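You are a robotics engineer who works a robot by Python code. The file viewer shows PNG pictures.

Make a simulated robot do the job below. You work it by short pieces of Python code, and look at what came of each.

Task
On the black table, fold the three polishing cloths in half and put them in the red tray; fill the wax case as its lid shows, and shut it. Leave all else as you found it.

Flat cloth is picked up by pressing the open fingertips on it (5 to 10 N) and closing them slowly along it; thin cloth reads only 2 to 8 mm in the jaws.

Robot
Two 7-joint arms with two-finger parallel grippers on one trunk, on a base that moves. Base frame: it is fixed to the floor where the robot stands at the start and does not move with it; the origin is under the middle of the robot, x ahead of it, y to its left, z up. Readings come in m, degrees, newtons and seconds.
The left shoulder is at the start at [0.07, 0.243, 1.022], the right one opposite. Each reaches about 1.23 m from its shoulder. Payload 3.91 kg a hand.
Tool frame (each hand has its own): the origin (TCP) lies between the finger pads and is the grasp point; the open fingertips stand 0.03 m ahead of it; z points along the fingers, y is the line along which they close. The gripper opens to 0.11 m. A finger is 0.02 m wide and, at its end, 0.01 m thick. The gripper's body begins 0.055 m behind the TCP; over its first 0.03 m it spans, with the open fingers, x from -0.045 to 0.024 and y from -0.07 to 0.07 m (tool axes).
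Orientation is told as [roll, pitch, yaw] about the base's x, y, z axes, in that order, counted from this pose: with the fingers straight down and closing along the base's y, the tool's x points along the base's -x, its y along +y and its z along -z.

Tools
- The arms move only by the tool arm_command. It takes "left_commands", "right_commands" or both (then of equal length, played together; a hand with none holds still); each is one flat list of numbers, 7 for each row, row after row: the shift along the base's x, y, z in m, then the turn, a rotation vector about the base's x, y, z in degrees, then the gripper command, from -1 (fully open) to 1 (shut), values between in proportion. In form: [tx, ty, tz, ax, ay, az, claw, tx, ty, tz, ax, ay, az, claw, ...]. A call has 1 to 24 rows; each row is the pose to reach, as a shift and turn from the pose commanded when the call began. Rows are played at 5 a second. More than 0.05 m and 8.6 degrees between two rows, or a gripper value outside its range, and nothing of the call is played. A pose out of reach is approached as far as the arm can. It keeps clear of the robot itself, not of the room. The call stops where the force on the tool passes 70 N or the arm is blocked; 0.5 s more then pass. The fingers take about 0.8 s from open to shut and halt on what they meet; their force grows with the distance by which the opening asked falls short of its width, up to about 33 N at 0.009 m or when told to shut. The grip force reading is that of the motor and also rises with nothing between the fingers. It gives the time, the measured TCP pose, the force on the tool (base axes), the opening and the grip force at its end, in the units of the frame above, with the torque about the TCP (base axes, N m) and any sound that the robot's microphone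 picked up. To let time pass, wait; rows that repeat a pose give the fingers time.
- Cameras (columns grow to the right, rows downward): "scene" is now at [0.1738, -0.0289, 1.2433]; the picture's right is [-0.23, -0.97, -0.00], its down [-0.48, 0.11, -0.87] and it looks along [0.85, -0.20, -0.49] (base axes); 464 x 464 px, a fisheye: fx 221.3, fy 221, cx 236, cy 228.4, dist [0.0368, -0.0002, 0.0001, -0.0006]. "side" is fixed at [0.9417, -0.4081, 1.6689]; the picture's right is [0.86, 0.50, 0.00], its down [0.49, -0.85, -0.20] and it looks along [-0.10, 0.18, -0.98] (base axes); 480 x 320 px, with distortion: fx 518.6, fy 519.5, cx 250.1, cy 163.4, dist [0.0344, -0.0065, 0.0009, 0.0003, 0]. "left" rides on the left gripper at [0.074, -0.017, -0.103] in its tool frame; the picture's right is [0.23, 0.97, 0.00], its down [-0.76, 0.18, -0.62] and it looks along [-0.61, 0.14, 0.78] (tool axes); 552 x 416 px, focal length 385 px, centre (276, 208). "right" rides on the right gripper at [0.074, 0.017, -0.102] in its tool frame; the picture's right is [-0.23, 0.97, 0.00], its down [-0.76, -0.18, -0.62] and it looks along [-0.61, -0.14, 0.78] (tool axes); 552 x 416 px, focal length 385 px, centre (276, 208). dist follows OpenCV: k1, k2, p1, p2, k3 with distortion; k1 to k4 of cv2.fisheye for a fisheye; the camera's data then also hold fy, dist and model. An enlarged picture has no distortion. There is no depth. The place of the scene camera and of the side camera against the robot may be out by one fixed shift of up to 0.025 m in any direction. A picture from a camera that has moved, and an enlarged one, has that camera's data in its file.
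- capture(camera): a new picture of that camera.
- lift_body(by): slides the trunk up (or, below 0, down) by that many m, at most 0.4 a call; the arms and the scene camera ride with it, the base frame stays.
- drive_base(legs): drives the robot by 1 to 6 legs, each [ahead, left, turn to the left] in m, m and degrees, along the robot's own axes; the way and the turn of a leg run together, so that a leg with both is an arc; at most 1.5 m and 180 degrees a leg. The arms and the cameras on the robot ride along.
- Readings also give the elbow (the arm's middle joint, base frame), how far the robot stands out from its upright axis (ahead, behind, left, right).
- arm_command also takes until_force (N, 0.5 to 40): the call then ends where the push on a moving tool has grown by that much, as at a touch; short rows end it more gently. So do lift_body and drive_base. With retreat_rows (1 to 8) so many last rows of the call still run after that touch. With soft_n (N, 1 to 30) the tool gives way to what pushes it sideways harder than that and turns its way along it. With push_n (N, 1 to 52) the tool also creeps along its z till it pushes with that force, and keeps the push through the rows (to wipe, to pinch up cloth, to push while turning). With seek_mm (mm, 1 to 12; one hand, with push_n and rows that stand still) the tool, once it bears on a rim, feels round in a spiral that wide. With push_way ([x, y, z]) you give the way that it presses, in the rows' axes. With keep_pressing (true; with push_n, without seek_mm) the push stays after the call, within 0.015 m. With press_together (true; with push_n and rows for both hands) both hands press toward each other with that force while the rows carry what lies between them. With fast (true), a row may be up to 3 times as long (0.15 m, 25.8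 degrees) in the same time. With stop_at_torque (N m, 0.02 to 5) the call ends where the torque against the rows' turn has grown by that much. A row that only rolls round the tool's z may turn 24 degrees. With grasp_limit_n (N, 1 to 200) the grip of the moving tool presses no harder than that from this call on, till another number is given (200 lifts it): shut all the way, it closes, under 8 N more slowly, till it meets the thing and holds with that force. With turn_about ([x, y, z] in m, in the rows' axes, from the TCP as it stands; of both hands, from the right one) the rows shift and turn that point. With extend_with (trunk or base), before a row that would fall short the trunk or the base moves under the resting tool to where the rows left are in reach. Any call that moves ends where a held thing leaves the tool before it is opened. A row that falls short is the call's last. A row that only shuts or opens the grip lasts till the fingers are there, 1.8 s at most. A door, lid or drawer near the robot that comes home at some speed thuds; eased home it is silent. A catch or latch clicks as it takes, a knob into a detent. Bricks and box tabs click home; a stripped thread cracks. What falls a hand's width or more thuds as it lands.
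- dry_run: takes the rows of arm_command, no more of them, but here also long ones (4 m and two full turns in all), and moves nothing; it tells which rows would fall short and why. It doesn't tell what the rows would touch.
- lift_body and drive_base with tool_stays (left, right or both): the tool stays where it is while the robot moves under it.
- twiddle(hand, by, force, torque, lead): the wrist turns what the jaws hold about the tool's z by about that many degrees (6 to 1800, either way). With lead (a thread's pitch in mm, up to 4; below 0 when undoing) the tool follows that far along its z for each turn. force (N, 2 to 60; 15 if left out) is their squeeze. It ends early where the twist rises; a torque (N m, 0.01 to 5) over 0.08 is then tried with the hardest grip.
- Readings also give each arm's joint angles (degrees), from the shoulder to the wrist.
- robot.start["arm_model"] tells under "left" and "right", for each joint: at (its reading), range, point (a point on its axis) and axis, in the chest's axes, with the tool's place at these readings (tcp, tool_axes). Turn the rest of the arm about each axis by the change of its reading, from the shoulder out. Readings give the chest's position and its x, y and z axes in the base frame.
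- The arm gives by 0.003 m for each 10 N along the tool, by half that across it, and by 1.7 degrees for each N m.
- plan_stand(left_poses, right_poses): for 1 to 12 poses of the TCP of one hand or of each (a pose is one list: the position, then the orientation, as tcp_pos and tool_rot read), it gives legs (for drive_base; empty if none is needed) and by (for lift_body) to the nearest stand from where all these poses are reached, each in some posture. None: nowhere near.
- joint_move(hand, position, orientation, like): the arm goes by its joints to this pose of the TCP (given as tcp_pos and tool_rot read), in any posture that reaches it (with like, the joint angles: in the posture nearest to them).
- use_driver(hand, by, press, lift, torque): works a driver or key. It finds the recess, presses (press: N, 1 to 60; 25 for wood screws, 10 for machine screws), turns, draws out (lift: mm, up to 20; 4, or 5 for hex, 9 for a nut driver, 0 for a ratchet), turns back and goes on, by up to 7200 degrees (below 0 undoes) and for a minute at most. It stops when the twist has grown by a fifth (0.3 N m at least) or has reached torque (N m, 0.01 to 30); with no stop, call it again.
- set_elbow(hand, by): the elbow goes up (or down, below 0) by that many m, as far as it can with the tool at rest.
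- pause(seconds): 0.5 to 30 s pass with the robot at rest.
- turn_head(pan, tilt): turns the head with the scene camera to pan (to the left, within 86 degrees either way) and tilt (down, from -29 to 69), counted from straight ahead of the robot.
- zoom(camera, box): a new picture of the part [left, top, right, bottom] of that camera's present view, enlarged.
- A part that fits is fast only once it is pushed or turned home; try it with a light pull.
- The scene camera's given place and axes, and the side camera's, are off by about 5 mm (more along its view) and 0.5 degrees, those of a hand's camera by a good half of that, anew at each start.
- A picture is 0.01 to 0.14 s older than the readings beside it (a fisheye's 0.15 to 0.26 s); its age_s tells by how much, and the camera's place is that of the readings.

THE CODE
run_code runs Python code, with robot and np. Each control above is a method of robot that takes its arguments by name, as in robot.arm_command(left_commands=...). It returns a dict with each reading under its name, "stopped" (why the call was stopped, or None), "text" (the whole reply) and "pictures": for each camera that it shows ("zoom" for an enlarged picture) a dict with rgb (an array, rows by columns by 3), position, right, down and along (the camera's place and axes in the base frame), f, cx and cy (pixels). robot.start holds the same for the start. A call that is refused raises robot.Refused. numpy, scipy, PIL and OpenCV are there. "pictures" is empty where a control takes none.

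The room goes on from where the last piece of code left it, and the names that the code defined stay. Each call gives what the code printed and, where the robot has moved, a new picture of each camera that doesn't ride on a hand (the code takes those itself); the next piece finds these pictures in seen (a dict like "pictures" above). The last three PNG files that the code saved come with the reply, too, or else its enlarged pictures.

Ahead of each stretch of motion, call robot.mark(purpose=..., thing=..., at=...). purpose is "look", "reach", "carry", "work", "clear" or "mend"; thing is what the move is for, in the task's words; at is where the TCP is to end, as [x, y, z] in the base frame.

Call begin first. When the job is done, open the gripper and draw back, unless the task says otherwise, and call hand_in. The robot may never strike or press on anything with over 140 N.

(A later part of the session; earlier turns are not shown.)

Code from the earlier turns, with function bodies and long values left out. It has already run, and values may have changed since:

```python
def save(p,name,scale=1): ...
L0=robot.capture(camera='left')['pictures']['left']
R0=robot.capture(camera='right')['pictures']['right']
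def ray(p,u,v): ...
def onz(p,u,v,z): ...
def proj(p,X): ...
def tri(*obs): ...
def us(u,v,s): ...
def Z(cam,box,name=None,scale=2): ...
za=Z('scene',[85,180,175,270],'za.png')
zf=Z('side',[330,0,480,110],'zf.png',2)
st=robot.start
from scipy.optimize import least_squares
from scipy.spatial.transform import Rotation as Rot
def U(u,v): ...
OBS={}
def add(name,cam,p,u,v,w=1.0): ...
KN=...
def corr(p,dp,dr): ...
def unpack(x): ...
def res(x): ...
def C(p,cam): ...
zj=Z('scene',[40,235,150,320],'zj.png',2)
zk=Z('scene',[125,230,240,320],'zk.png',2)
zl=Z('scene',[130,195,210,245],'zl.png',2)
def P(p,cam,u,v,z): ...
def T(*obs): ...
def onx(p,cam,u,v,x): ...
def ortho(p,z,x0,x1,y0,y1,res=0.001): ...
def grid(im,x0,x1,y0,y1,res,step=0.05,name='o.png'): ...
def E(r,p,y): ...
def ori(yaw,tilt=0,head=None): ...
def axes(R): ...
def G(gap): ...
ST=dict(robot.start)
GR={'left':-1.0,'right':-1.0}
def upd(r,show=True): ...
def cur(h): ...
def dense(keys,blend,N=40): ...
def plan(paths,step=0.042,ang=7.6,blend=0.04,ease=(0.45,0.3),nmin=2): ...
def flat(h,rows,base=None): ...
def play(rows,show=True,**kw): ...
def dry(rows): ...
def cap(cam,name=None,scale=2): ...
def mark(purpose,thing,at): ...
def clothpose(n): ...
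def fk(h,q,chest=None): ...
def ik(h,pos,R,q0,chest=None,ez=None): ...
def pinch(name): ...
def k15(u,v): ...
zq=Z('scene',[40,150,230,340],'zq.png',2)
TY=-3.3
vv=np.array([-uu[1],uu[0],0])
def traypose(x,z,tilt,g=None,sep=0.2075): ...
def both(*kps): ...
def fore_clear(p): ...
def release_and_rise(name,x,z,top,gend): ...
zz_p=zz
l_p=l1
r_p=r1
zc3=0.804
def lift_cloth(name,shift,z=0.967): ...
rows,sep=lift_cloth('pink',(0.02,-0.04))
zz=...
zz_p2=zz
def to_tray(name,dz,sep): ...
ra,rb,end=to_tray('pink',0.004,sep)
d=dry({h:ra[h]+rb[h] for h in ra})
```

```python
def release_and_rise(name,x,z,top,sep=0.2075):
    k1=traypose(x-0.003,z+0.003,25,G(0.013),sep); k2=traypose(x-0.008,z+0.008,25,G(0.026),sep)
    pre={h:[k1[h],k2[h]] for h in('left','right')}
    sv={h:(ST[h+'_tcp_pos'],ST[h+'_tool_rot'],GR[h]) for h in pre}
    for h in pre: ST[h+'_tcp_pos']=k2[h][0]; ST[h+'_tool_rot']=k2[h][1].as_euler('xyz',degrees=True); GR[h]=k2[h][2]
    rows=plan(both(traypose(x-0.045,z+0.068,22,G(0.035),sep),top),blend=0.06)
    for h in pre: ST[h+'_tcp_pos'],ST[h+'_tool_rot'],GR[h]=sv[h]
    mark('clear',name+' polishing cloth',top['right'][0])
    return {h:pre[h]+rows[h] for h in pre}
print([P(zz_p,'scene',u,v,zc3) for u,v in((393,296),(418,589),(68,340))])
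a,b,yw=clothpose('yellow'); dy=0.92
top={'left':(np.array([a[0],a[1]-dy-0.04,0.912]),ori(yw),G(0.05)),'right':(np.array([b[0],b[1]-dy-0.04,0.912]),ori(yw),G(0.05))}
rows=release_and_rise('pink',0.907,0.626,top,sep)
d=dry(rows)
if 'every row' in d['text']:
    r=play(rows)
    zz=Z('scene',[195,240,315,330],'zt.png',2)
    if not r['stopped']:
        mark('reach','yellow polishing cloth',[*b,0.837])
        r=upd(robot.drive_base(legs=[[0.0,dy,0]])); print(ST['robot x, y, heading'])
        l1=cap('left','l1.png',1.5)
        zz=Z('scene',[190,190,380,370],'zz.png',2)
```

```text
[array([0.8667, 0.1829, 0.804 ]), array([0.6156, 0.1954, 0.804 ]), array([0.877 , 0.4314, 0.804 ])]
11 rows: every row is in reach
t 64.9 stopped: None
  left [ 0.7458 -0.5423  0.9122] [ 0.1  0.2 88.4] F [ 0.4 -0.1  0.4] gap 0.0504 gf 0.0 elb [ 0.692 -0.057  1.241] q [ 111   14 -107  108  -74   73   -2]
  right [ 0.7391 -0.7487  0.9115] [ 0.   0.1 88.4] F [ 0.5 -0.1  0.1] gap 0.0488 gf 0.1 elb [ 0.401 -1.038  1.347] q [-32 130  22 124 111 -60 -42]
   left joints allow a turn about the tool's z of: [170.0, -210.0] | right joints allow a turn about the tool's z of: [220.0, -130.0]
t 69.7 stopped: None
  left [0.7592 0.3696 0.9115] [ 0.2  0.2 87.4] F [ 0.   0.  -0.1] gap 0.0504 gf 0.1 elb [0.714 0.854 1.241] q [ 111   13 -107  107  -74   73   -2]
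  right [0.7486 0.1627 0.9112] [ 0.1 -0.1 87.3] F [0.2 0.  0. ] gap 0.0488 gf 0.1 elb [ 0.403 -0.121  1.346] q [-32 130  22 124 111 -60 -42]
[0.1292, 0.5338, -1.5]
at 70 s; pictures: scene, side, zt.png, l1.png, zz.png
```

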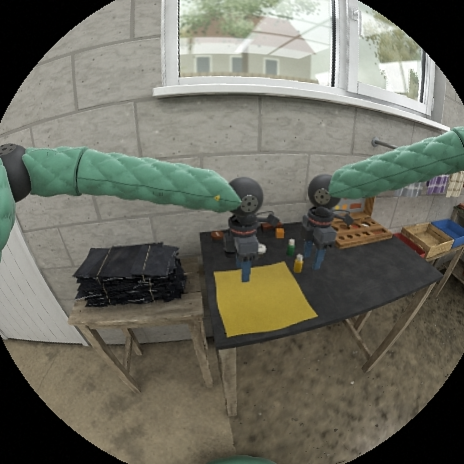

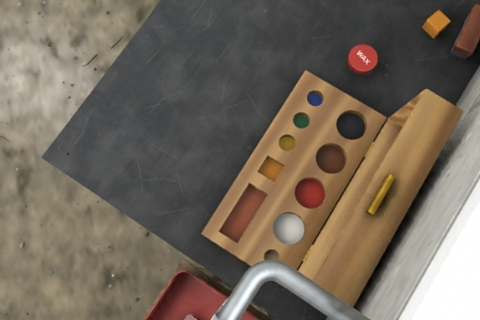

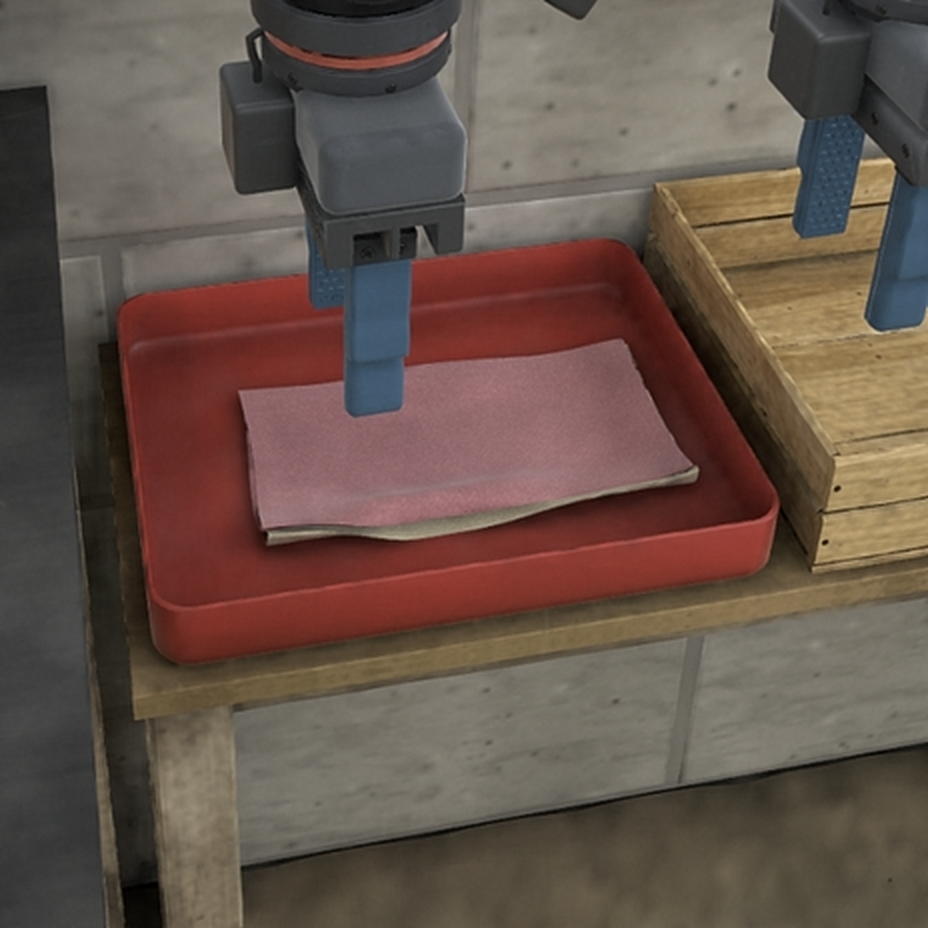

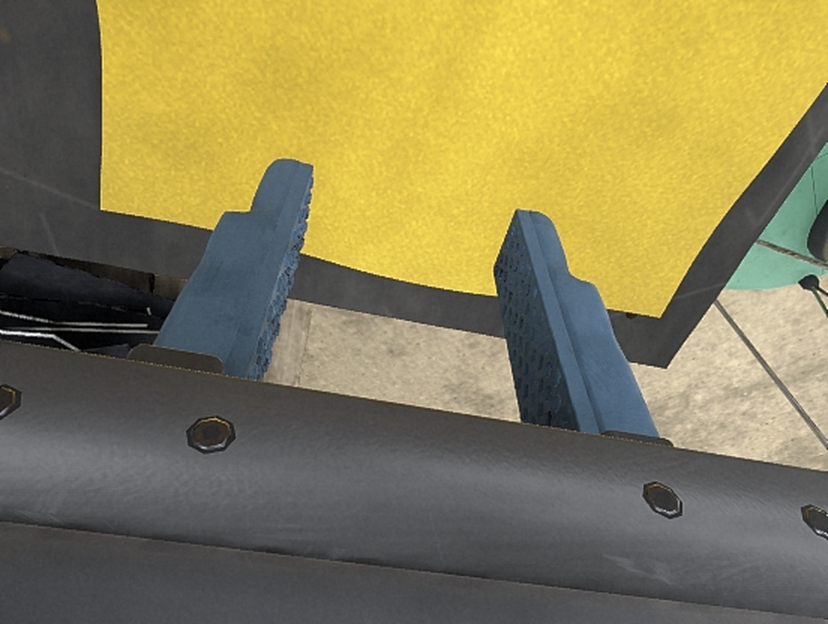

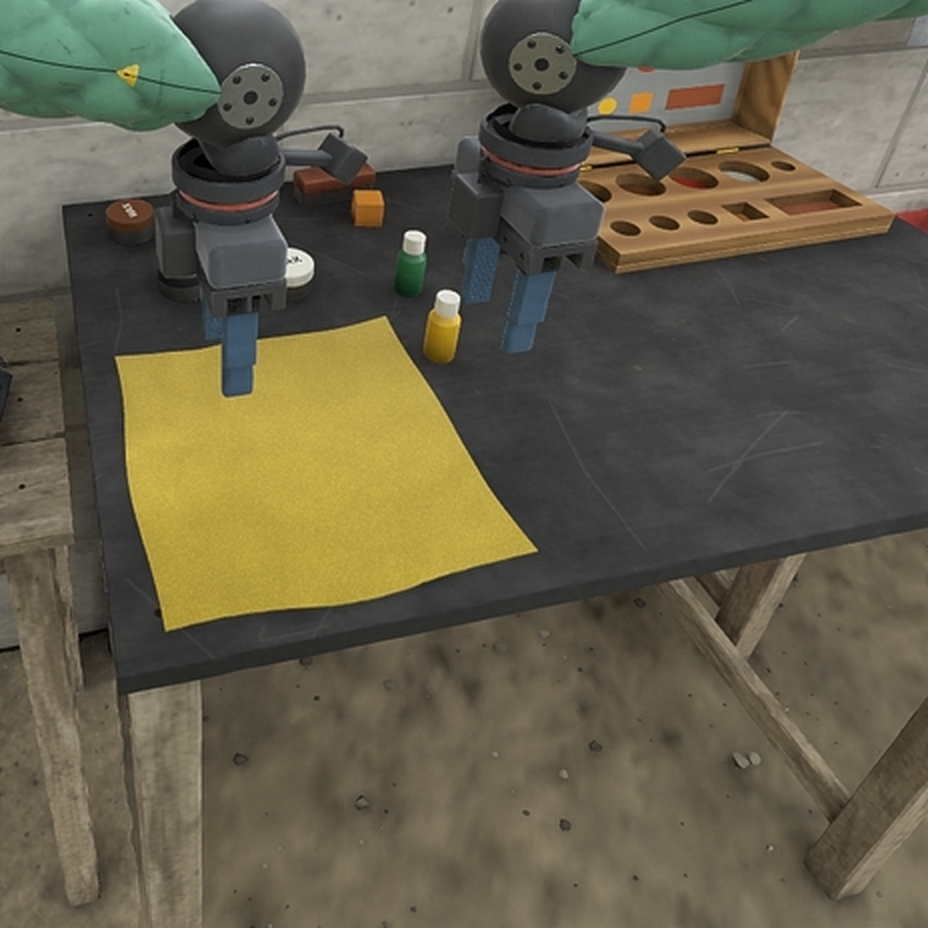

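```python
zz_y=zz; l_y=l1
cs=[P(l1,'left',*k15(101,210),zc3),P(l1,'left',*k15(660,318),zc3)]
cs2=[P(zz,'scene',u,v,zc3) for u,v in((115,356),(165,631),(386,316),(537,551))]
print(cs,cs2)
a=np.array([0.748,0.421]); b=np.array([0.7405,0.214]); yw=88.0
def pinch(name):
    mark('work',name+' polishing cloth',cur('right')[0]-[0,0,0.006])
    g0=GR['left']; gs=[g0]*4+[G(x) for x in (0.044,0.038,0.032,0.026,0.020,0.014)]+[1.0,1.0]
    dz=[-0.003]+[-0.004]*14
    cmd=[float(x) for g,z in zip(gs,dz) for x in (0,0,z,0,0,0,g)]
    r=robot.arm_command(left_commands=cmd,right_commands=cmd,push_n=7)
    GR['left']=GR['right']=1.0
    return upd(r)
if abs((cs[0][0]+cs[1][0])/2-0.749)<0.005:
    rows=plan({'left':[([*a,0.868],ori(yw),None),([*a,0.8355],None,None)],'right':[([*b,0.868],ori(yw),None),([*b,0.8355],None,None)]},step=0.03)
    r=play(rows)
    r=pinch('yellow')
    l1=cap('left','l1.png',1.5); r1=cap('right','r1.png',1.5)
```

```text
[array([0.877 , 0.4309, 0.804 ]), array([0.6254, 0.4435, 0.804 ])] [array([0.877, 0.433, 0.804]), array([0.6252, 0.4457, 0.804 ]), array([0.8668, 0.1846, 0.804 ]), array([0.6159, 0.1977, 0.804 ])]
t 71.9 stopped: None
  left [0.7481 0.422  0.8356] [ 0.2  0.2 87.9] F [ 0.4 -0.1  0.2] gap 0.0504 gf 0.1 elb [0.718 0.895 1.204] q [ 107   18 -112  113  -81   69    0]
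  right [0.7407 0.2148 0.8352] [ 0.1 -0.1 87.8] F [ 0.   0.  -0.2] gap 0.0488 gf 0.0 elb [ 0.471 -0.099  1.32 ] q [-43 133  27 126 104 -54 -32]
   left joints allow a turn about the tool's z of: [170.0, -200.0] | right joints allow a turn about the tool's z of: [210.0, -140.0]
t 76.1 stopped: None
  left [0.7482 0.4215 0.8317] [-0.1  0.2 88. ] F [ 2.7 -1.   6.2] gap 0.0024 gf 32.8 elb [0.719 0.894 1.201] q [ 107   18 -112  113  -82   69    0]
  right [0.7402 0.2148 0.831 ] [ 0.   0.2 88. ] F [-0.1 -2.   6.9] gap 0.0024 gf 32.8 elb [ 0.474 -0.097  1.319] q [-43 134  27 126 103 -53 -32]
   left joints allow a turn about the tool's z of: [170.0, -200.0] | right joints allow a turn about the tool's z of: [210.0, -140.0]
at 76 s; pictures: scene, side, l1.png, r1.png
```

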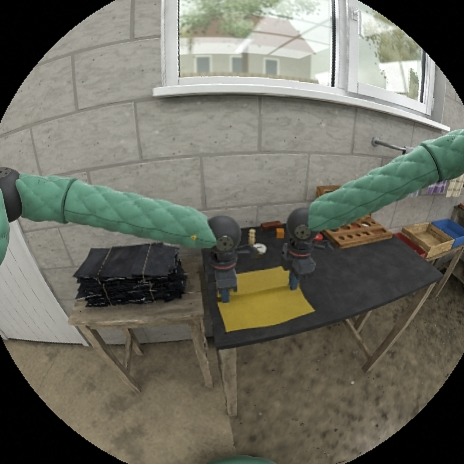

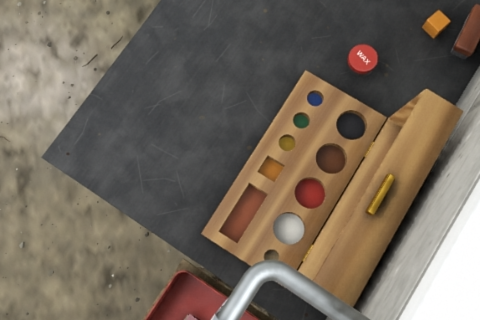

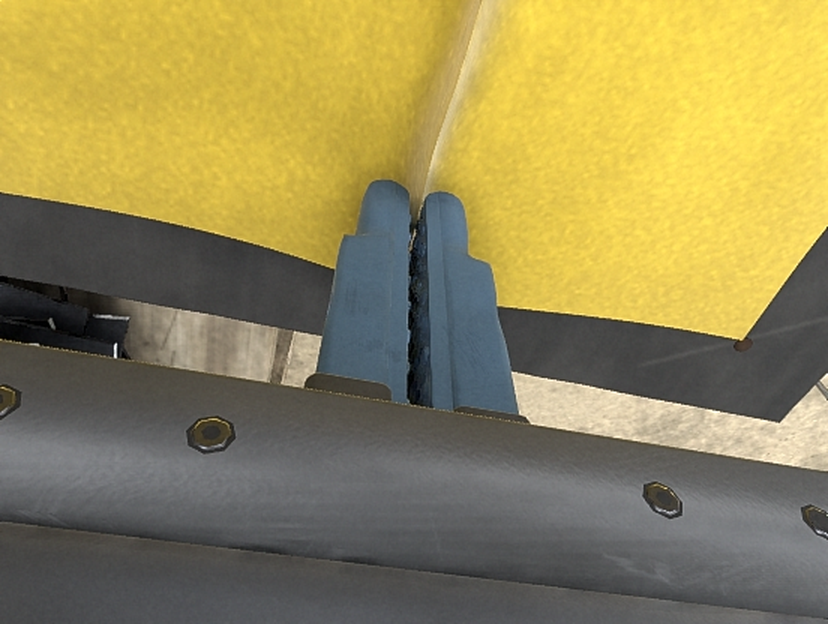

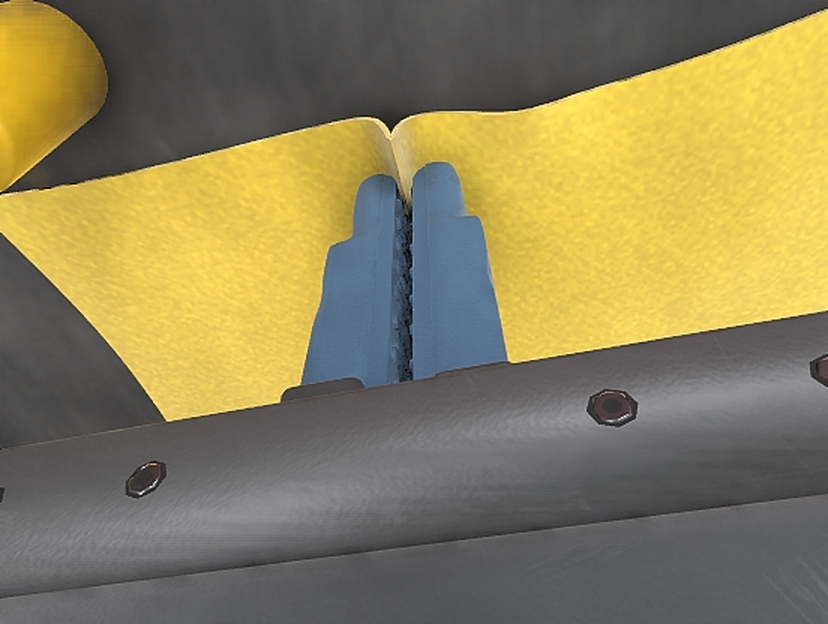

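```python
def lift_cloth(name,shift,upy,z=0.967):
    pl,Rl=cur('left'); pr,Rr=cur('right'); mid=(pl+pr)/2; sep=np.linalg.norm((pl-pr)[:2])
    m2=np.array([mid[0]+shift[0],mid[1]+shift[1],z]); R=ori(90+TY-1.2); v_=axes(R)[:,0]*-1
    up=np.array([0,upy,0.10])
    paths={'left':[(pl+up,None,None),(m2+v_*sep/2,R,None)],'right':[(pr+up,None,None),(m2-v_*sep/2,R,None)]}
    mark('work',name+' polishing cloth',m2-v_*sep/2)
    return plan(paths,step=0.026,blend=0.02),sep
rows,sep=lift_cloth('yellow',(0.0,-0.035),0.003,0.97)
d=dry(rows)
if 'every row' in d['text']:
    r=play(rows)
    r1=cap('right','r1.png',1.5)
    zz=Z('scene',[170,170,340,340],'zz.png',2)
```

```text
8 rows: every row is in reach
t 78.9 stopped: None
  left [0.7516 0.387  0.9675] [ 0.2 -0.3 85.6] F [ 0.1 -1.1  0. ] gap 0.0024 gf 33.3 elb [0.701  0.8791 1.264 ] q [ 114   16 -104  109  -71   77   -5]
  right [0.736  0.1799 0.9675] [ 0.   0.  85.6] F [-0.2  1.4 -0.4] gap 0.0024 gf 33.1 elb [ 0.382 -0.132  1.345] q [-29 128  28 125 114 -67 -39]
   left joints allow a turn about the tool's z of: [170.0, -220.0] | right joints allow a turn about the tool's z of: [220.0, -130.0]
at 79 s; pictures: scene, side, r1.png, zz.png
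```

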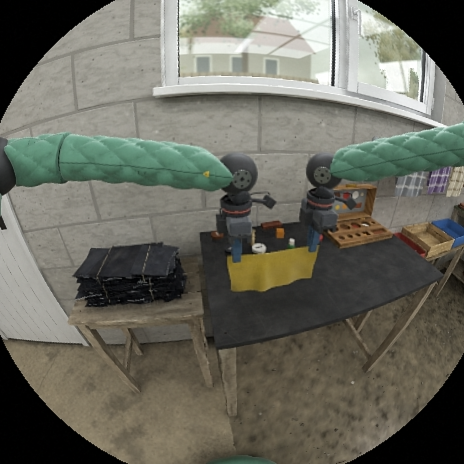

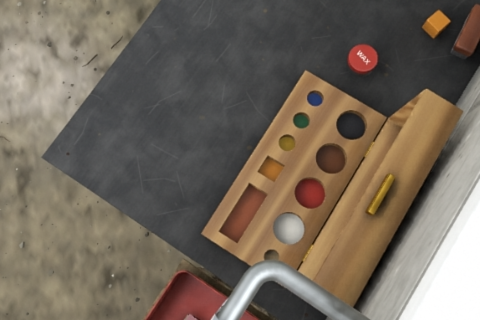

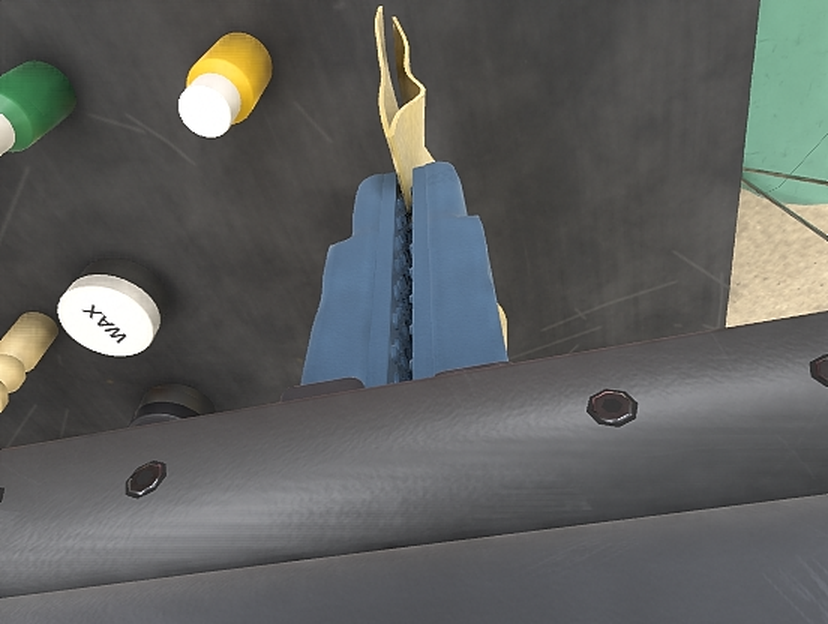

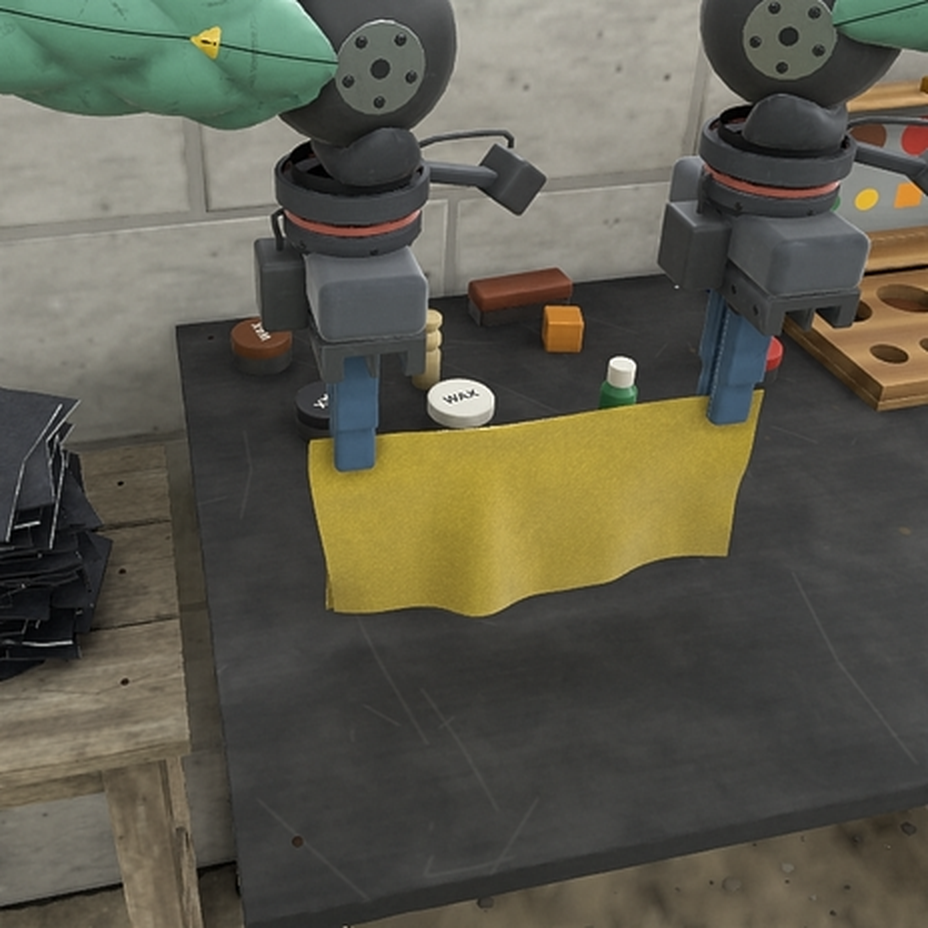

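```python
zz_y2=zz; r_y=r1
def drive_to(x,y,hd=None,**kw):
    x0,y0,h0=ST['robot x, y, heading']; c_,s_=np.cos(np.radians(h0)),np.sin(np.radians(h0)); dx,dy_=x-x0,y-y0
    turn=0.0 if hd is None else hd-h0
    hm=np.radians(h0+turn/2); c_,s_=np.cos(hm),np.sin(hm)
    r=upd(robot.drive_base(legs=[[float(c_*dx+s_*dy_),float(-s_*dx+c_*dy_),float(turn)]],**kw)); print(ST['robot x, y, heading']); return r
sep-=0.001
end=traypose(0.909,0.631,25)
mark('carry','yellow polishing cloth',end['right'][0])
r=drive_to(0.12,-0.388,-0.3)
ra,rb,end=to_tray('yellow',0.009,sep)
d=dry({h:ra[h]+rb[h] for h in ra})
if 'every row' in d['text']:
    r=play(ra)
    q,e=ik('left',end['left'][0],end['left'][1],np.array(ST['left_joint angles'])); p,A=fk('left',q); print(q.round(),p[3],fore_clear(p))
    r1=cap('right','r1.png',1.5)
    if fore_clear(p)>0.022 and not r['stopped'] and max(ST['left_finger_gap'],ST['right_finger_gap'])<0.004:
        r=play(rb)
        r1=cap('right','r2.png',1.5); l1=cap('left','l1.png',1.5)
```

```text
t 85.4 stopped: None
  left [ 0.7325 -0.5364  0.9672] [ 0.2 -0.3 85.4] F [ 0.4 -1.6  0.1] gap 0.0024 gf 33.0 elb [ 0.683 -0.044  1.264] q [ 114   16 -104  109  -71   77   -5]
  right [ 0.7158 -0.7434  0.968 ] [ 0.   0.  85.4] F [ 0.   1.  -0.3] gap 0.0024 gf 33.2 elb [ 0.361 -1.053  1.346] q [-29 128  28 125 114 -67 -39]
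[0.1123, -0.3876, -1.6]
22 rows: every row is in reach
t 88.8 stopped: None
  left [ 1.014  -0.5645  0.7683] [-34.9  -0.2  86.6] F [-0.3 -1.4 -0.5] gap 0.0024 gf 33.0 elb [ 0.726 -0.136  1.15 ] q [ 101    6 -120   84 -114   57    0]
  right [ 1.0015 -0.7702  0.7692] [-35.   -0.2  86.7] F [ 0.1 -0.5 -0.9] gap 0.0024 gf 32.3 elb [ 0.551 -0.98   1.24 ] q [-61 139  32 100  63 -32 -11]
   left joints allow a turn about the tool's z of: [170.0, -210.0] | right joints allow a turn about the tool's z of: [190.0, -170.0]
[  95.    6. -122.   91. -114.   57.    6.] [ 0.735  -0.1335  1.0911] 0.035
t 91.8 stopped: None
  left [ 0.8998 -0.5567  0.6583] [-25.1   0.   87. ] F [ 0.3 -1.1 -0.3] gap 0.0024 gf 32.8 elb [ 0.732 -0.13   1.1  ] q [  96    7 -123   93 -115   58    8]
  right [ 0.8883 -0.7618  0.6577] [-25.2   0.   86.7] F [ 0.2 -0.5 -0.2] gap 0.0024 gf 32.7 elb [ 0.55  -0.999  1.198] q [-66 137  29 108  58 -34  -5]
   left joints allow a turn about the tool's z of: [180.0, -210.0] | right joints allow a turn about the tool's z of: [180.0, -180.0]
at 92 s; pictures: scene, side, r1.png, r2.png, l1.png
```

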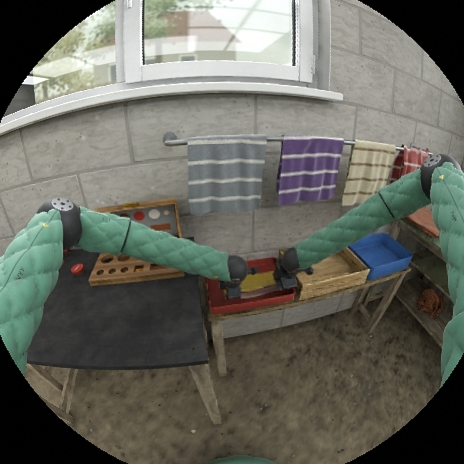

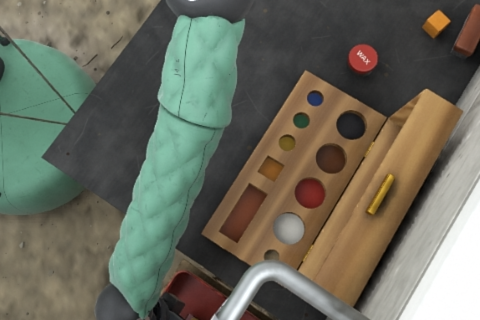

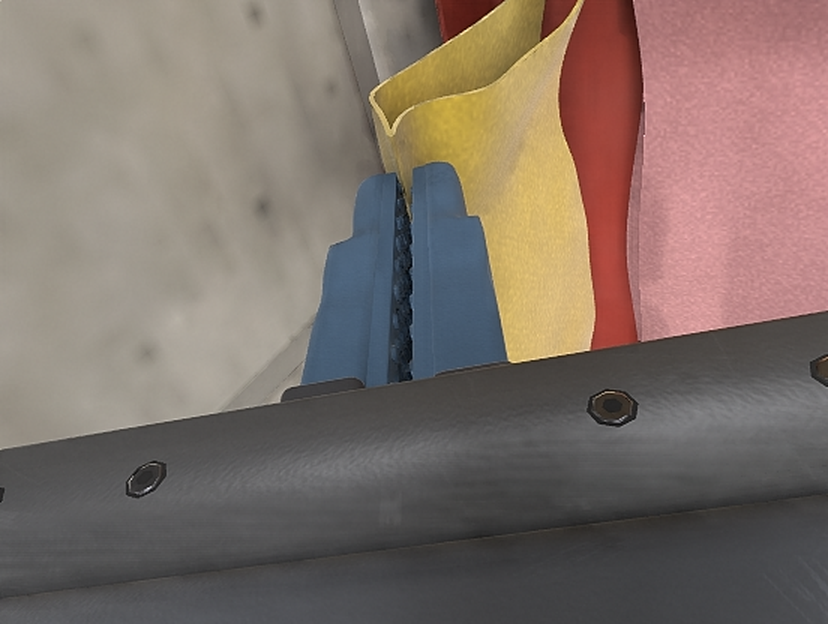

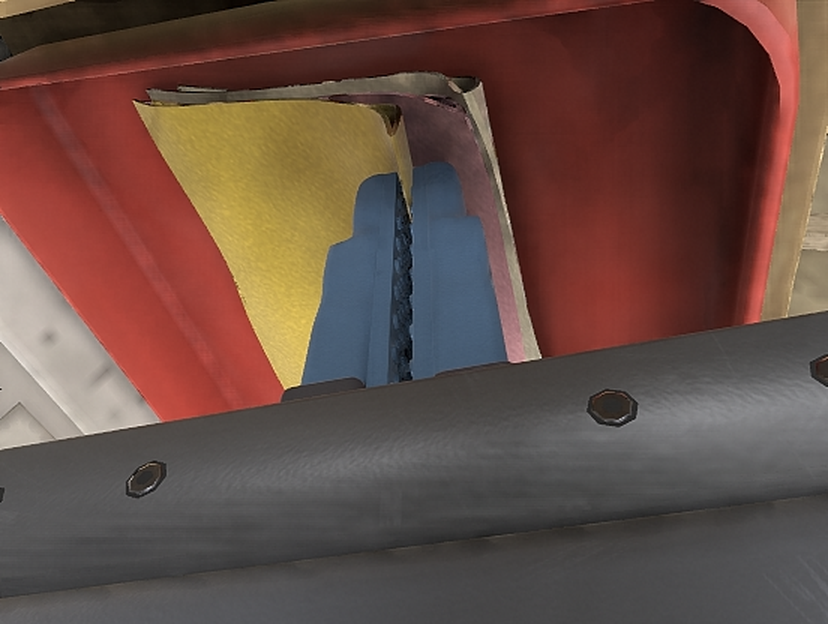

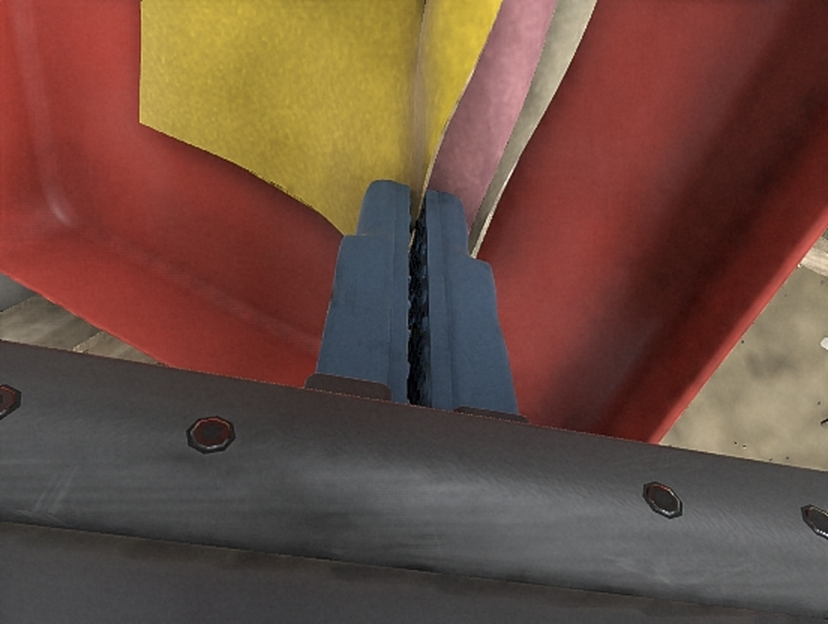

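```python
print('wall',T((zl,'scene',140,241),(zz_p2,'scene',159,264),(zq,'scene',265,465)))
print('wall',T((zl,'scene',113,239),(zz_p2,'scene',143,264),(zq,'scene',252,464)))
print('wall',T((zl,'scene',105,410),(zz_p2,'scene',123,353)))
print('wall',T((zl,'scene',140,241),(zz_y2,'scene',459,205)))
print('dauber top',T((za,'scene',416,440),(zz_p2,'scene',57,415),(zq,'scene',113,585),(zz_p,'scene',286,158)))
print('brown',T((za,'scene',199,468),(zz_p,'scene',159,171),(zz_y,'scene',129,213)))
print('black',T((za,'scene',189,576),(zz_p,'scene',183,232)))
print('white',T((za,'scene',414,574),(zz_p,'scene',298,232),(zz_p2,'scene',75,520),(zq,'scene',90,662),(zz_y2,'scene',461,398)))
print('green',T((za,'scene',652,521),(zz_p2,'scene',266,483),(zq,'scene',187,645),(zz_y2,'scene',622,364)))
print('yellow',T((za,'scene',570,645),(zz_p2,'scene',258,589),(zq,'scene',86,743),(zz_y,'scene',449,297)))
# where does the wall meet the side picture's floor/table gap
for z in(0.804,): print(P(zf,'side',960,315,z),P(zf,'side',775,610,z))
```

```text
wall (array([1.1392, 0.1833, 0.8964]), [0.0006, 0.0002, 0.0005])
wall (array([1.139 , 0.1939, 0.8987]), [0.0014, 0.0007, 0.0018])
wall (array([1.1581, 0.2168, 0.8167]), [0.001, 0.001])
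wall (array([1.1408, 0.1842, 0.8929]), [0.0021, 0.0021])
dauber top (array([1.0041, 0.2587, 0.8642]), [0.0007, 0.0002, 0.0005, 0.0008])
brown (array([1.0744, 0.3832, 0.826 ]), [0.0021, 0.0003, 0.002])
black (array([0.9646, 0.3509, 0.8279]), [0.0, 0.0])
white (array([0.9388, 0.2534, 0.8293]), [0.0009, 0.0011, 0.0008, 0.0001, 0.0014])
green (array([0.9033, 0.1426, 0.8621]), [0.0003, 0.0002, 0.0004, 0.0006])
yellow (array([0.8129, 0.1601, 0.8611]), [0.0002, 0.0008, 0.0002, 0.0008])
[1.131  0.1315 0.804 ] [1.1228 0.0176 0.804 ]
at 92 s; pictures: none, as the robot has not moved
```

```python
OB={}
def ad(cam,p,pts,s=2,sig=1.0):
    for n,u,v in pts: OB.setdefault(n,[]).append((cam,p,*us(u,v,s),sig))
for n,l in OBS.items():
    for cam,p,u,v,w in l: OB.setdefault(n,[]).append((cam,p,u,v,0.7))
ad('left',l_p,[('pinkFL',62,223),('pinkNL',655,338),('yelFR',87,324)],1.5,0.7)
ad('left',l_y,[('yelFL',101,210),('yelNL',660,318),('tabNL',667,368)],1.5,0.7)
ad('right',r_p,[('pinkFR',124,241),('pinkNR',797,104),('caseFLt',127,386),('caseFLb',145,351)],1.5,0.7)
ad('right',r_y,[('yelcap',205,109),('whiteA',107,322)],1.5,0.7)
ad('scene',zz_p,[('pinkFL',457,286),('pinkNL',486,573),('pinkFR',744,257),('pinkNR',888,513),('yelFR',393,296),('yelNR',418,589),('yelFL',68,340),('caseFLt',677,226),('whiteA',298,232),('brownA',159,171),('blackA',183,232),('daubtop',286,158),('greencap',429,206),('yelcap',425,279),('hblack',677,151),('hbrown',741,144),('hblue',697,195),('hgreen',744,190)],2,0.7)
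ad('scene',zz_y,[('yelFL',115,356),('yelNL',165,631),('yelFR',386,316),('yelNR',537,551),('tabNL',118,678),('brownA',129,213),('greencap',414,237),('yelcap',449,297),('hblue',626,228),('hgreen',664,223),('hyel',702,217),('hdaub',783,166),('hwhite',747,171),('caseFRt',893,214)],2,0.7)
ad('scene',zz_p2,[('greencap',266,483),('yelcap',258,589),('whiteA',75,520),('daubtop',57,415),('hblack',623,405),('hbrown',716,394),('yelFR',212,613),('wall1',159,264),('redA',479,453)],2,0.7)
ad('scene',zj,[('yelNL',127,640),('yelNR',728,547),('yelFL',435,293),('tabNL',5,699)],2,0.7)
ad('scene',zk,[('pinkNL',96,670),('pinkNR',817,588),('pinkFR',774,204)],2,0.7)
ad('scene',za,[('brownA',199,468),('blackA',189,576),('daubtop',416,440)],2,0.7)
ad('scene',zl,[('wall1',140,241),('bluecap',764,319)],2,0.7)
ad('scene',zq,[('wall1',265,465),('daubtop',113,585),('whiteA',90,662),('greencap',187,645),('yelcap',86,743),('redA',400,604),('pinkFL',215,718),('pinkFR',510,683),('yelFR',146,730),('hblack',534,562),('hbrown',600,552),('hred',664,543),('hwhite',727,535),('hdaub',776,527),('hblue',504,615),('hgreen',553,608),('hyel',602,601),('caseFLt',451,655),('caseFRt',806,600),('rcFL',694,597),('rcFR',788,587),('rcBR',787,563),('rcBL',696,574)],2,0.7)
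# finger pad tip corners in the hand cameras (tool frame): (cam, sign x, y, u, v)
FO=[('left',L0,1,-0.055,*U(250,184)),('left',L0,-1,-0.055,*U(251,280)),('left',L0,1,0.055,*U(832,312)),('left',L0,-1,0.055,*U(792,385)),
    ('right',R0,1,0.055,*U(851,158)),('right',R0,-1,0.055,*U(850,254)),('right',R0,1,-0.055,*U(262,290)),('right',R0,-1,-0.055,*U(302,366))]
NOM={}
for h,p in(('left',L0),('right',R0)):
    t=np.array(st[h+'_tcp_pos']); A=axes(E(*st[h+'_tool_rot'])); Cm=np.stack([p['right'],p['down'],p['along']],1)
    NOM[h]=(Cm.T@(t-p['position']),Cm.T@A)   # TCP and tool axes in the told camera frame
def corr2(p,cam,prm):
    dp,dr=prm; Cm=np.stack([p['right'],p['down'],p['along']],1); q=dict(p)
    if cam in('left','right'): q['position']=np.array(p['position'])+Cm@dp
    else: q['position']=np.array(p['position'])+dp
    Cn=Cm@Rot.from_rotvec(dr).as_matrix()
    q['right'],q['down'],q['along']=Cn.T; return q
cams=['scene','side','left','right']
def fit(verbose=True):
    global CAL,PT,ZTAB,ZCASE,FW,FZ
    names=[n for n in OB]
    X0=[]
    for n in names:
        if n in KN: X0.append(KN[n])
        elif len(OB[n])>1: X0.append(tri(*[(C(o[1],o[0]) if o[0] in('scene','side') else o[1],o[2],o[3]) for o in OB[n]])[0])
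        else: X0.append(onz(C(OB[n][0][1],'scene') if OB[n][0][0]=='scene' else OB[n][0][1],*OB[n][0][2:4],0.83))
    X0=np.array(X0)
    tab=[n for n in names if n.startswith(('spot','tab'))]+['caseFLb']; clo=[n for n in names if n.startswith(('pink','cream')) or n in('yelFR','yelFL','yelNL','yelNR')]
    top=[n for n in names if n[0]=='h' or n[:2] in('sq','rc') or (n.startswith('case') and n.endswith('t'))]
    groups={}
    for i,n in enumerate(names):
        for cam,p,u,v,s in OB[n]: groups.setdefault(id(p),[cam,p,[],[],[]]); g=groups[id(p)]; g[2].append(i); g[3].append((u,v)); g[4].append(s)
    gl=list(groups.values()); ng=len(gl)
    def un(x):
        c=x[:3]; Dd={k:(x[3+6*i:6+6*i]+(c if i<2 else 0),x[6+6*i:9+6*i]) for i,k in enumerate(cams)}
        return c,Dd,x[27],x[28],x[29],x[30],x[31:31+3*ng].reshape(-1,3),x[31+3*ng:].reshape(-1,3)
    def res(x,ret=False):
        c,Dd,zt,zk_,fw,fz,J,X=un(x); r=list(c/0.015); det=[]
        for i,k in enumerate(cams):
            s=0.6 if i>1 else 1
            r+=list(x[3+6*i:6+6*i]/(0.004*s))+list(x[6+6*i:9+6*i]/(np.radians(0.4)*s))
        for (cam,p,ii,uv,sg),j in zip(gl,J):
            q=corr2(p,cam,Dd[cam]); q['position']=q['position']+j
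            e=proj(q,X[ii])-np.array(uv); r+=list((e/np.array(sg)[:,None]).ravel()); det+=[(cam,names[i],ee) for i,ee in zip(ii,e)]
            r+=list(j/(0.0001 if cam=='side' else 0.0007))
        for cam,p,sx,y,u,v in FO:
            t,A=NOM[cam]; Cm=np.stack([p['right'],p['down'],p['along']],1); W=np.array(p['position'])+Cm@(t+A@[sx*fw,y,fz])
            e=proj(corr2(p,cam,Dd[cam]),W)[0]-[u,v]; r+=list(e/1.5); det.append((cam,'finger',e))
        r+=[(fw-0.0095)/0.001,(fz-0.03)/0.001,(zt-0.802)/0.0015]
        for n,Pn in zip(names,X):
            if n in KN: r+=list((Pn-KN[n])/0.002)
            if n in tab: r.append((Pn[2]-zt)/0.0005)
            if n in clo: r.append((Pn[2]-zt-0.0015)/0.0007)
            if n in top: r.append((Pn[2]-zk_)/0.0003)
            if n=='bluecap': r.append((Pn[2]-X[names.index('greencap')][2])/0.0003)
        return det if ret else np.array(r)
    x0=np.r_[0.017,0,0,np.zeros(24),0.803,0.826,0.01,0.03,np.zeros(3*ng),X0.ravel()]
    sol=least_squares(res,x0,x_scale=0.01,loss='soft_l1',f_scale=2)
    c,CAL,ZTAB,ZCASE,FW,FZ,J,X=un(sol.x); PT=dict(zip(names,X))
    print('cost',sol.cost,'dof',len(sol.fun)-len(x0),'table',ZTAB,'case',ZCASE,'finger',FW,FZ,'max jitter',abs(J).max())
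    for k in CAL: print(k,CAL[k][0],np.degrees(CAL[k][1]))
    print('big:',[(a,b,e.round(1).tolist()) for a,b,e in res(sol.x,True) if abs(e).max()>1.8])
    if verbose: print({n:PT[n].round(4).tolist() for n in names})
fit()
```

```text
cost 79.26101025484996 dof 241 table 0.8008379321426223 case 0.8246216245504498 finger 0.009332822739988048 0.0274456426730391 max jitter 0.0008506110946436202
scene [ 0.0188 -0.0008  0.0013] [-0.3133  0.143   0.2632]
side [ 0.0126 -0.0001  0.0062] [-0.2697  0.2035  0.0692]
left [0.0011 0.0019 0.0012] [ 0.1615  0.0286 -0.0405]
right [0.0016 0.005  0.0027] [-0.3442 -0.1717  0.0579]
big: [('scene', 'creamNR', [2.0, 0.7]), ('scene', 'Rtip+', [-2.7, -0.1]), ('scene', 'Rtip-', [-3.4, 0.0]), ('side', 'creamNR', [2.3, -0.1]), ('left', 'finger', [1.1, 1.9])]
{'pinkFL': [0.8658, 0.1301, 0.8023], 'caseFLt': [0.8703, -0.0657, 0.8245], 'caseFLb': [0.8708, -0.0656, 0.8013], 'redA': [0.9463, 0.0022, 0.8301], 'spot1': [0.8631, 0.0356, 0.8008], 'spot2': [0.9889, 0.0243, 0.8006], 'spot3': [0.9961, 0.0086, 0.8009], 'yelFR': [0.8676, 0.1827, 0.8018], 'greencap': [0.9006, 0.1439, 0.8617], 'yelcap': [0.8092, 0.1606, 0.8621], 'whiteA': [0.9362, 0.2543, 0.8295], 'Ltip+': [0.7954, 0.1608, 0.9662], 'Ltip-': [0.7956, 0.0397, 0.9656], 'pinkFR': [0.8433, -0.1188, 0.8021], 'creamFL': [0.845, -0.16, 0.8023], 'caseBLt': [1.0304, -0.0713, 0.8246], 'hblack': [0.9842, -0.1127, 0.8246], 'hbrown': [0.9823, -0.1807, 0.8246], 'hred': [0.9801, -0.2485, 0.8246], 'hwhite': [0.9774, -0.3174, 0.8246], 'hdaub': [0.9765, -0.3711, 0.8246], 'hblue': [0.909, -0.1021, 0.8247], 'hgreen': [0.9073, -0.148, 0.8246], 'hyel': [0.9061, -0.1941, 0.8246], 'sqBL': [0.9213, -0.2313, 0.8247], 'sqBR': [0.9206, -0.2646, 0.8246], 'sqFR': [0.887, -0.2616, 0.8246], 'sqFL': [0.889, -0.2288, 0.8246], 'rcBL':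 [0.9205, -0.2864, 0.8247], 'rcBR': [0.9173, -0.3805, 0.8245], 'rcFR': [0.8821, -0.3788, 0.8246], 'rcFL': [0.886, -0.2848, 0.8247], 'creamFR': [0.8317, -0.4095, 0.8022], 'caseFRt': [0.8599, -0.3958, 0.8245], 'creamNR': [0.5788, -0.3929, 0.8032], 'Rtip+': [0.6504, -0.4222, 0.9105], 'Rtip-': [0.651, -0.5438, 0.9106], 'pinkNL': [0.6147, 0.1561, 0.8024], 'yelFL': [0.876, 0.4329, 0.8024], 'yelNL': [0.6239, 0.4453, 0.8023], 'tabNL': [0.6042, 0.4774, 0.8006], 'pinkNR': [0.5928, -0.0933, 0.8022], 'yelNR': [0.615, 0.1953, 0.8022], 'brownA': [1.0709, 0.3832, 0.827], 'blackA': [0.9602, 0.3511, 0.8285], 'daubtop': [1.001, 0.2593, 0.864], 'wall1': [1.1364, 0.1842, 0.8955], 'bluecap': [1.0771, -0.0555, 0.8617]}
at 92 s; pictures: none, as the robot has not moved
```

```python
def C(p,cam): return corr2(p,cam,CAL[cam])
top={'left':(np.array([0.79,-0.52,0.94]),ori(92,12,-75),G(0.038)),'right':(np.array([0.64,-0.88,0.93]),ori(88),G(0.05))}
rows=release_and_rise('yellow',0.907,0.631,top,sep)
d=dry(rows)
q=np.array(ST['left_joint angles'])
for p_,R_,g_ in rows['left']:
    q,e=ik('left',p_,R_,q); p,A=fk('left',q); print(p_.round(3),q.round(),fore_clear(p),p[5].round(2))
if 'every row' in d['text']:
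    r=play(rows)
    zz=Z('scene',[190,240,310,330],'zt.png',2)
```

```text
13 rows: every row is in reach
[ 0.897 -0.557  0.661] [  96.    6. -123.   92. -114.   57.    7.] 0.038 [ 0.82 -0.55  0.83]
[ 0.892 -0.556  0.666] [  96.    7. -123.   93. -114.   58.    7.] 0.042 [ 0.81 -0.55  0.84]
[ 0.883 -0.556  0.682] [  98.    7. -122.   94. -112.   59.    7.] 0.055 [ 0.81 -0.55  0.86]
[ 0.867 -0.554  0.711] [ 100.    8. -121.   97. -110.   60.    7.] 0.08 [ 0.79 -0.55  0.89]
[ 0.851 -0.55   0.749] [ 102.   10. -118.  100. -106.   61.    6.] 0.111 [ 0.78 -0.54  0.93]
[ 0.838 -0.545  0.787] [ 103.   13. -115.  102. -100.   62.    3.] 0.14 [ 0.78 -0.53  0.97]
[ 0.83  -0.54   0.812] [ 104.   14. -113.  104.  -96.   62.    2.] 0.161 [ 0.78 -0.52  1.  ]
[ 0.822 -0.536  0.838] [ 105.   16. -111.  105.  -92.   63.    0.] 0.184 [ 0.78 -0.52  1.02]
[ 0.814 -0.532  0.864] [ 106.   17. -109.  105.  -89.   64.   -1.] 0.206 [ 0.78 -0.51  1.05]
[ 0.806 -0.528  0.89 ] [ 107.   19. -107.  106.  -85.   65.   -2.] 0.229 [ 0.78 -0.5   1.08]
[ 0.798 -0.524  0.916] [ 108.   20. -105.  107.  -81.   66.   -3.] 0.252 [ 0.78 -0.49  1.1 ]
[ 0.792 -0.521  0.932] [ 108.   21. -104.  107.  -79.   67.   -3.] 0.268 [ 0.78 -0.48  1.12]
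[ 0.79 -0.52  0.94] [ 108.   21. -104.  107.  -78.   67.   -4.] 0.275 [ 0.78 -0.48  1.13]
t 94.9 stopped: None
  left [ 0.7903 -0.5199  0.9402] [-2.8 12.  91.8] F [0.2 0.1 0.1] gap 0.0384 gf 0.1 elb [0.686 0.009 1.22 ] q [ 109   22 -104  108  -78   66   -3]
  right [ 0.6404 -0.8799  0.9299] [ 0.1  0.1 88.4] F [-0.1 -0.2  0.1] gap 0.0496 gf 0.1 elb [ 0.227 -1.118  1.293] q [ -6 116   0 128 107 -69 -53]
   left joints allow a turn about the tool's z of: [170.0, -210.0] | right joints allow a turn about the tool's z of: [240.0, -120.0]
at 95 s; pictures: scene, side, zt.png
```

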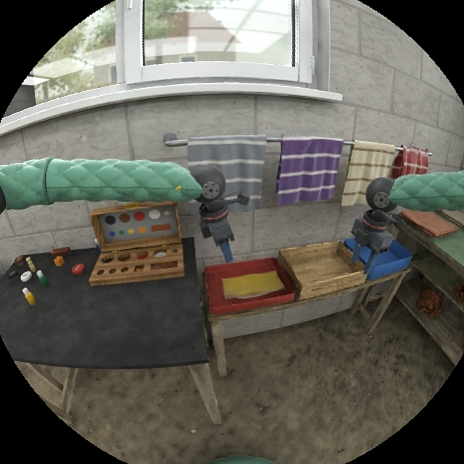

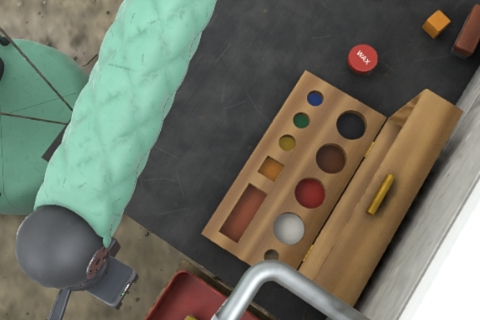

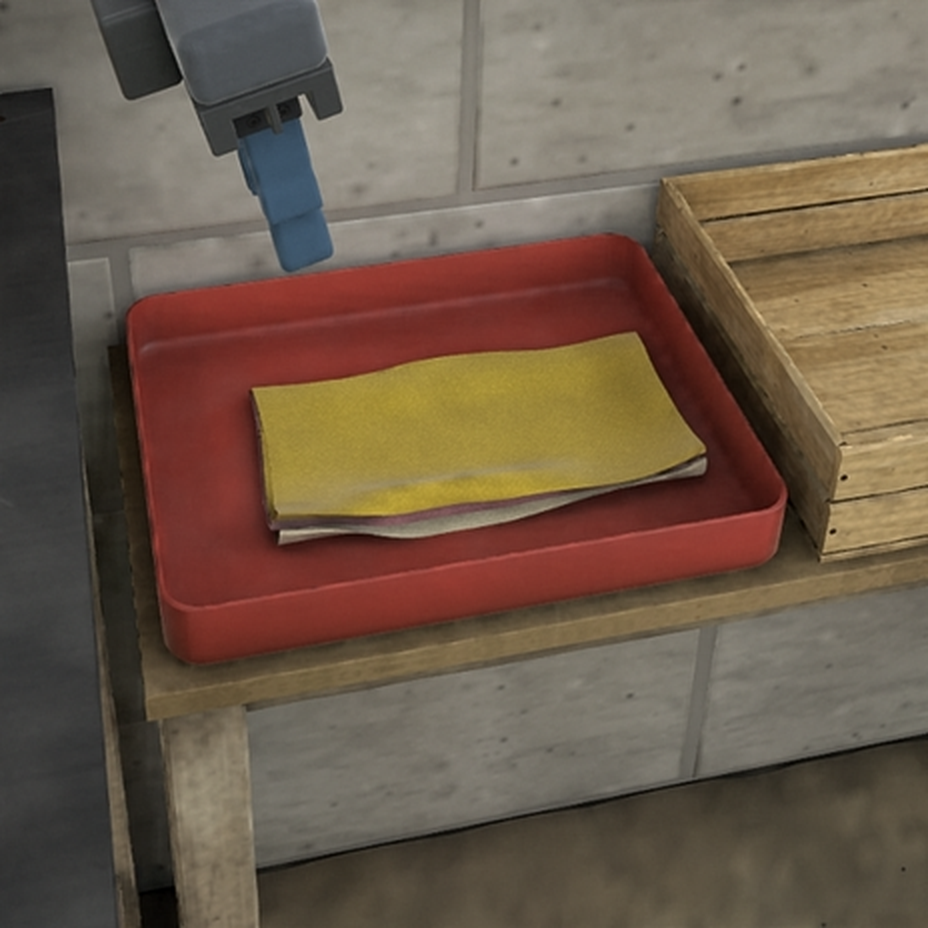

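```python
mark('reach','blue bottle of the wax case',[1.07,-0.03,0.85])
r=drive_to(0.16,-0.03,None)
lA=cap('left','lA.png',2)
sA=Z('scene',[60,180,290,330],'sA.png',2)
```

```text
t 97.6 stopped: None
  left [ 0.8379 -0.1577  0.9401] [-2.8 12.  91.9] F [0.7 0.  0.4] gap 0.0384 gf 0.0 elb [0.732 0.37  1.22 ] q [ 109   22 -104  108  -78   66   -3]
  right [ 0.6885 -0.5179  0.9304] [ 0.2  0.3 88.5] F [0.3 0.  0.1] gap 0.0496 gf 0.1 elb [ 0.276 -0.757  1.293] q [ -6 116   0 128 107 -69 -53]
[0.1615, -0.0221, -1.5]
at 98 s; pictures: scene, side, lA.png, sA.png
```

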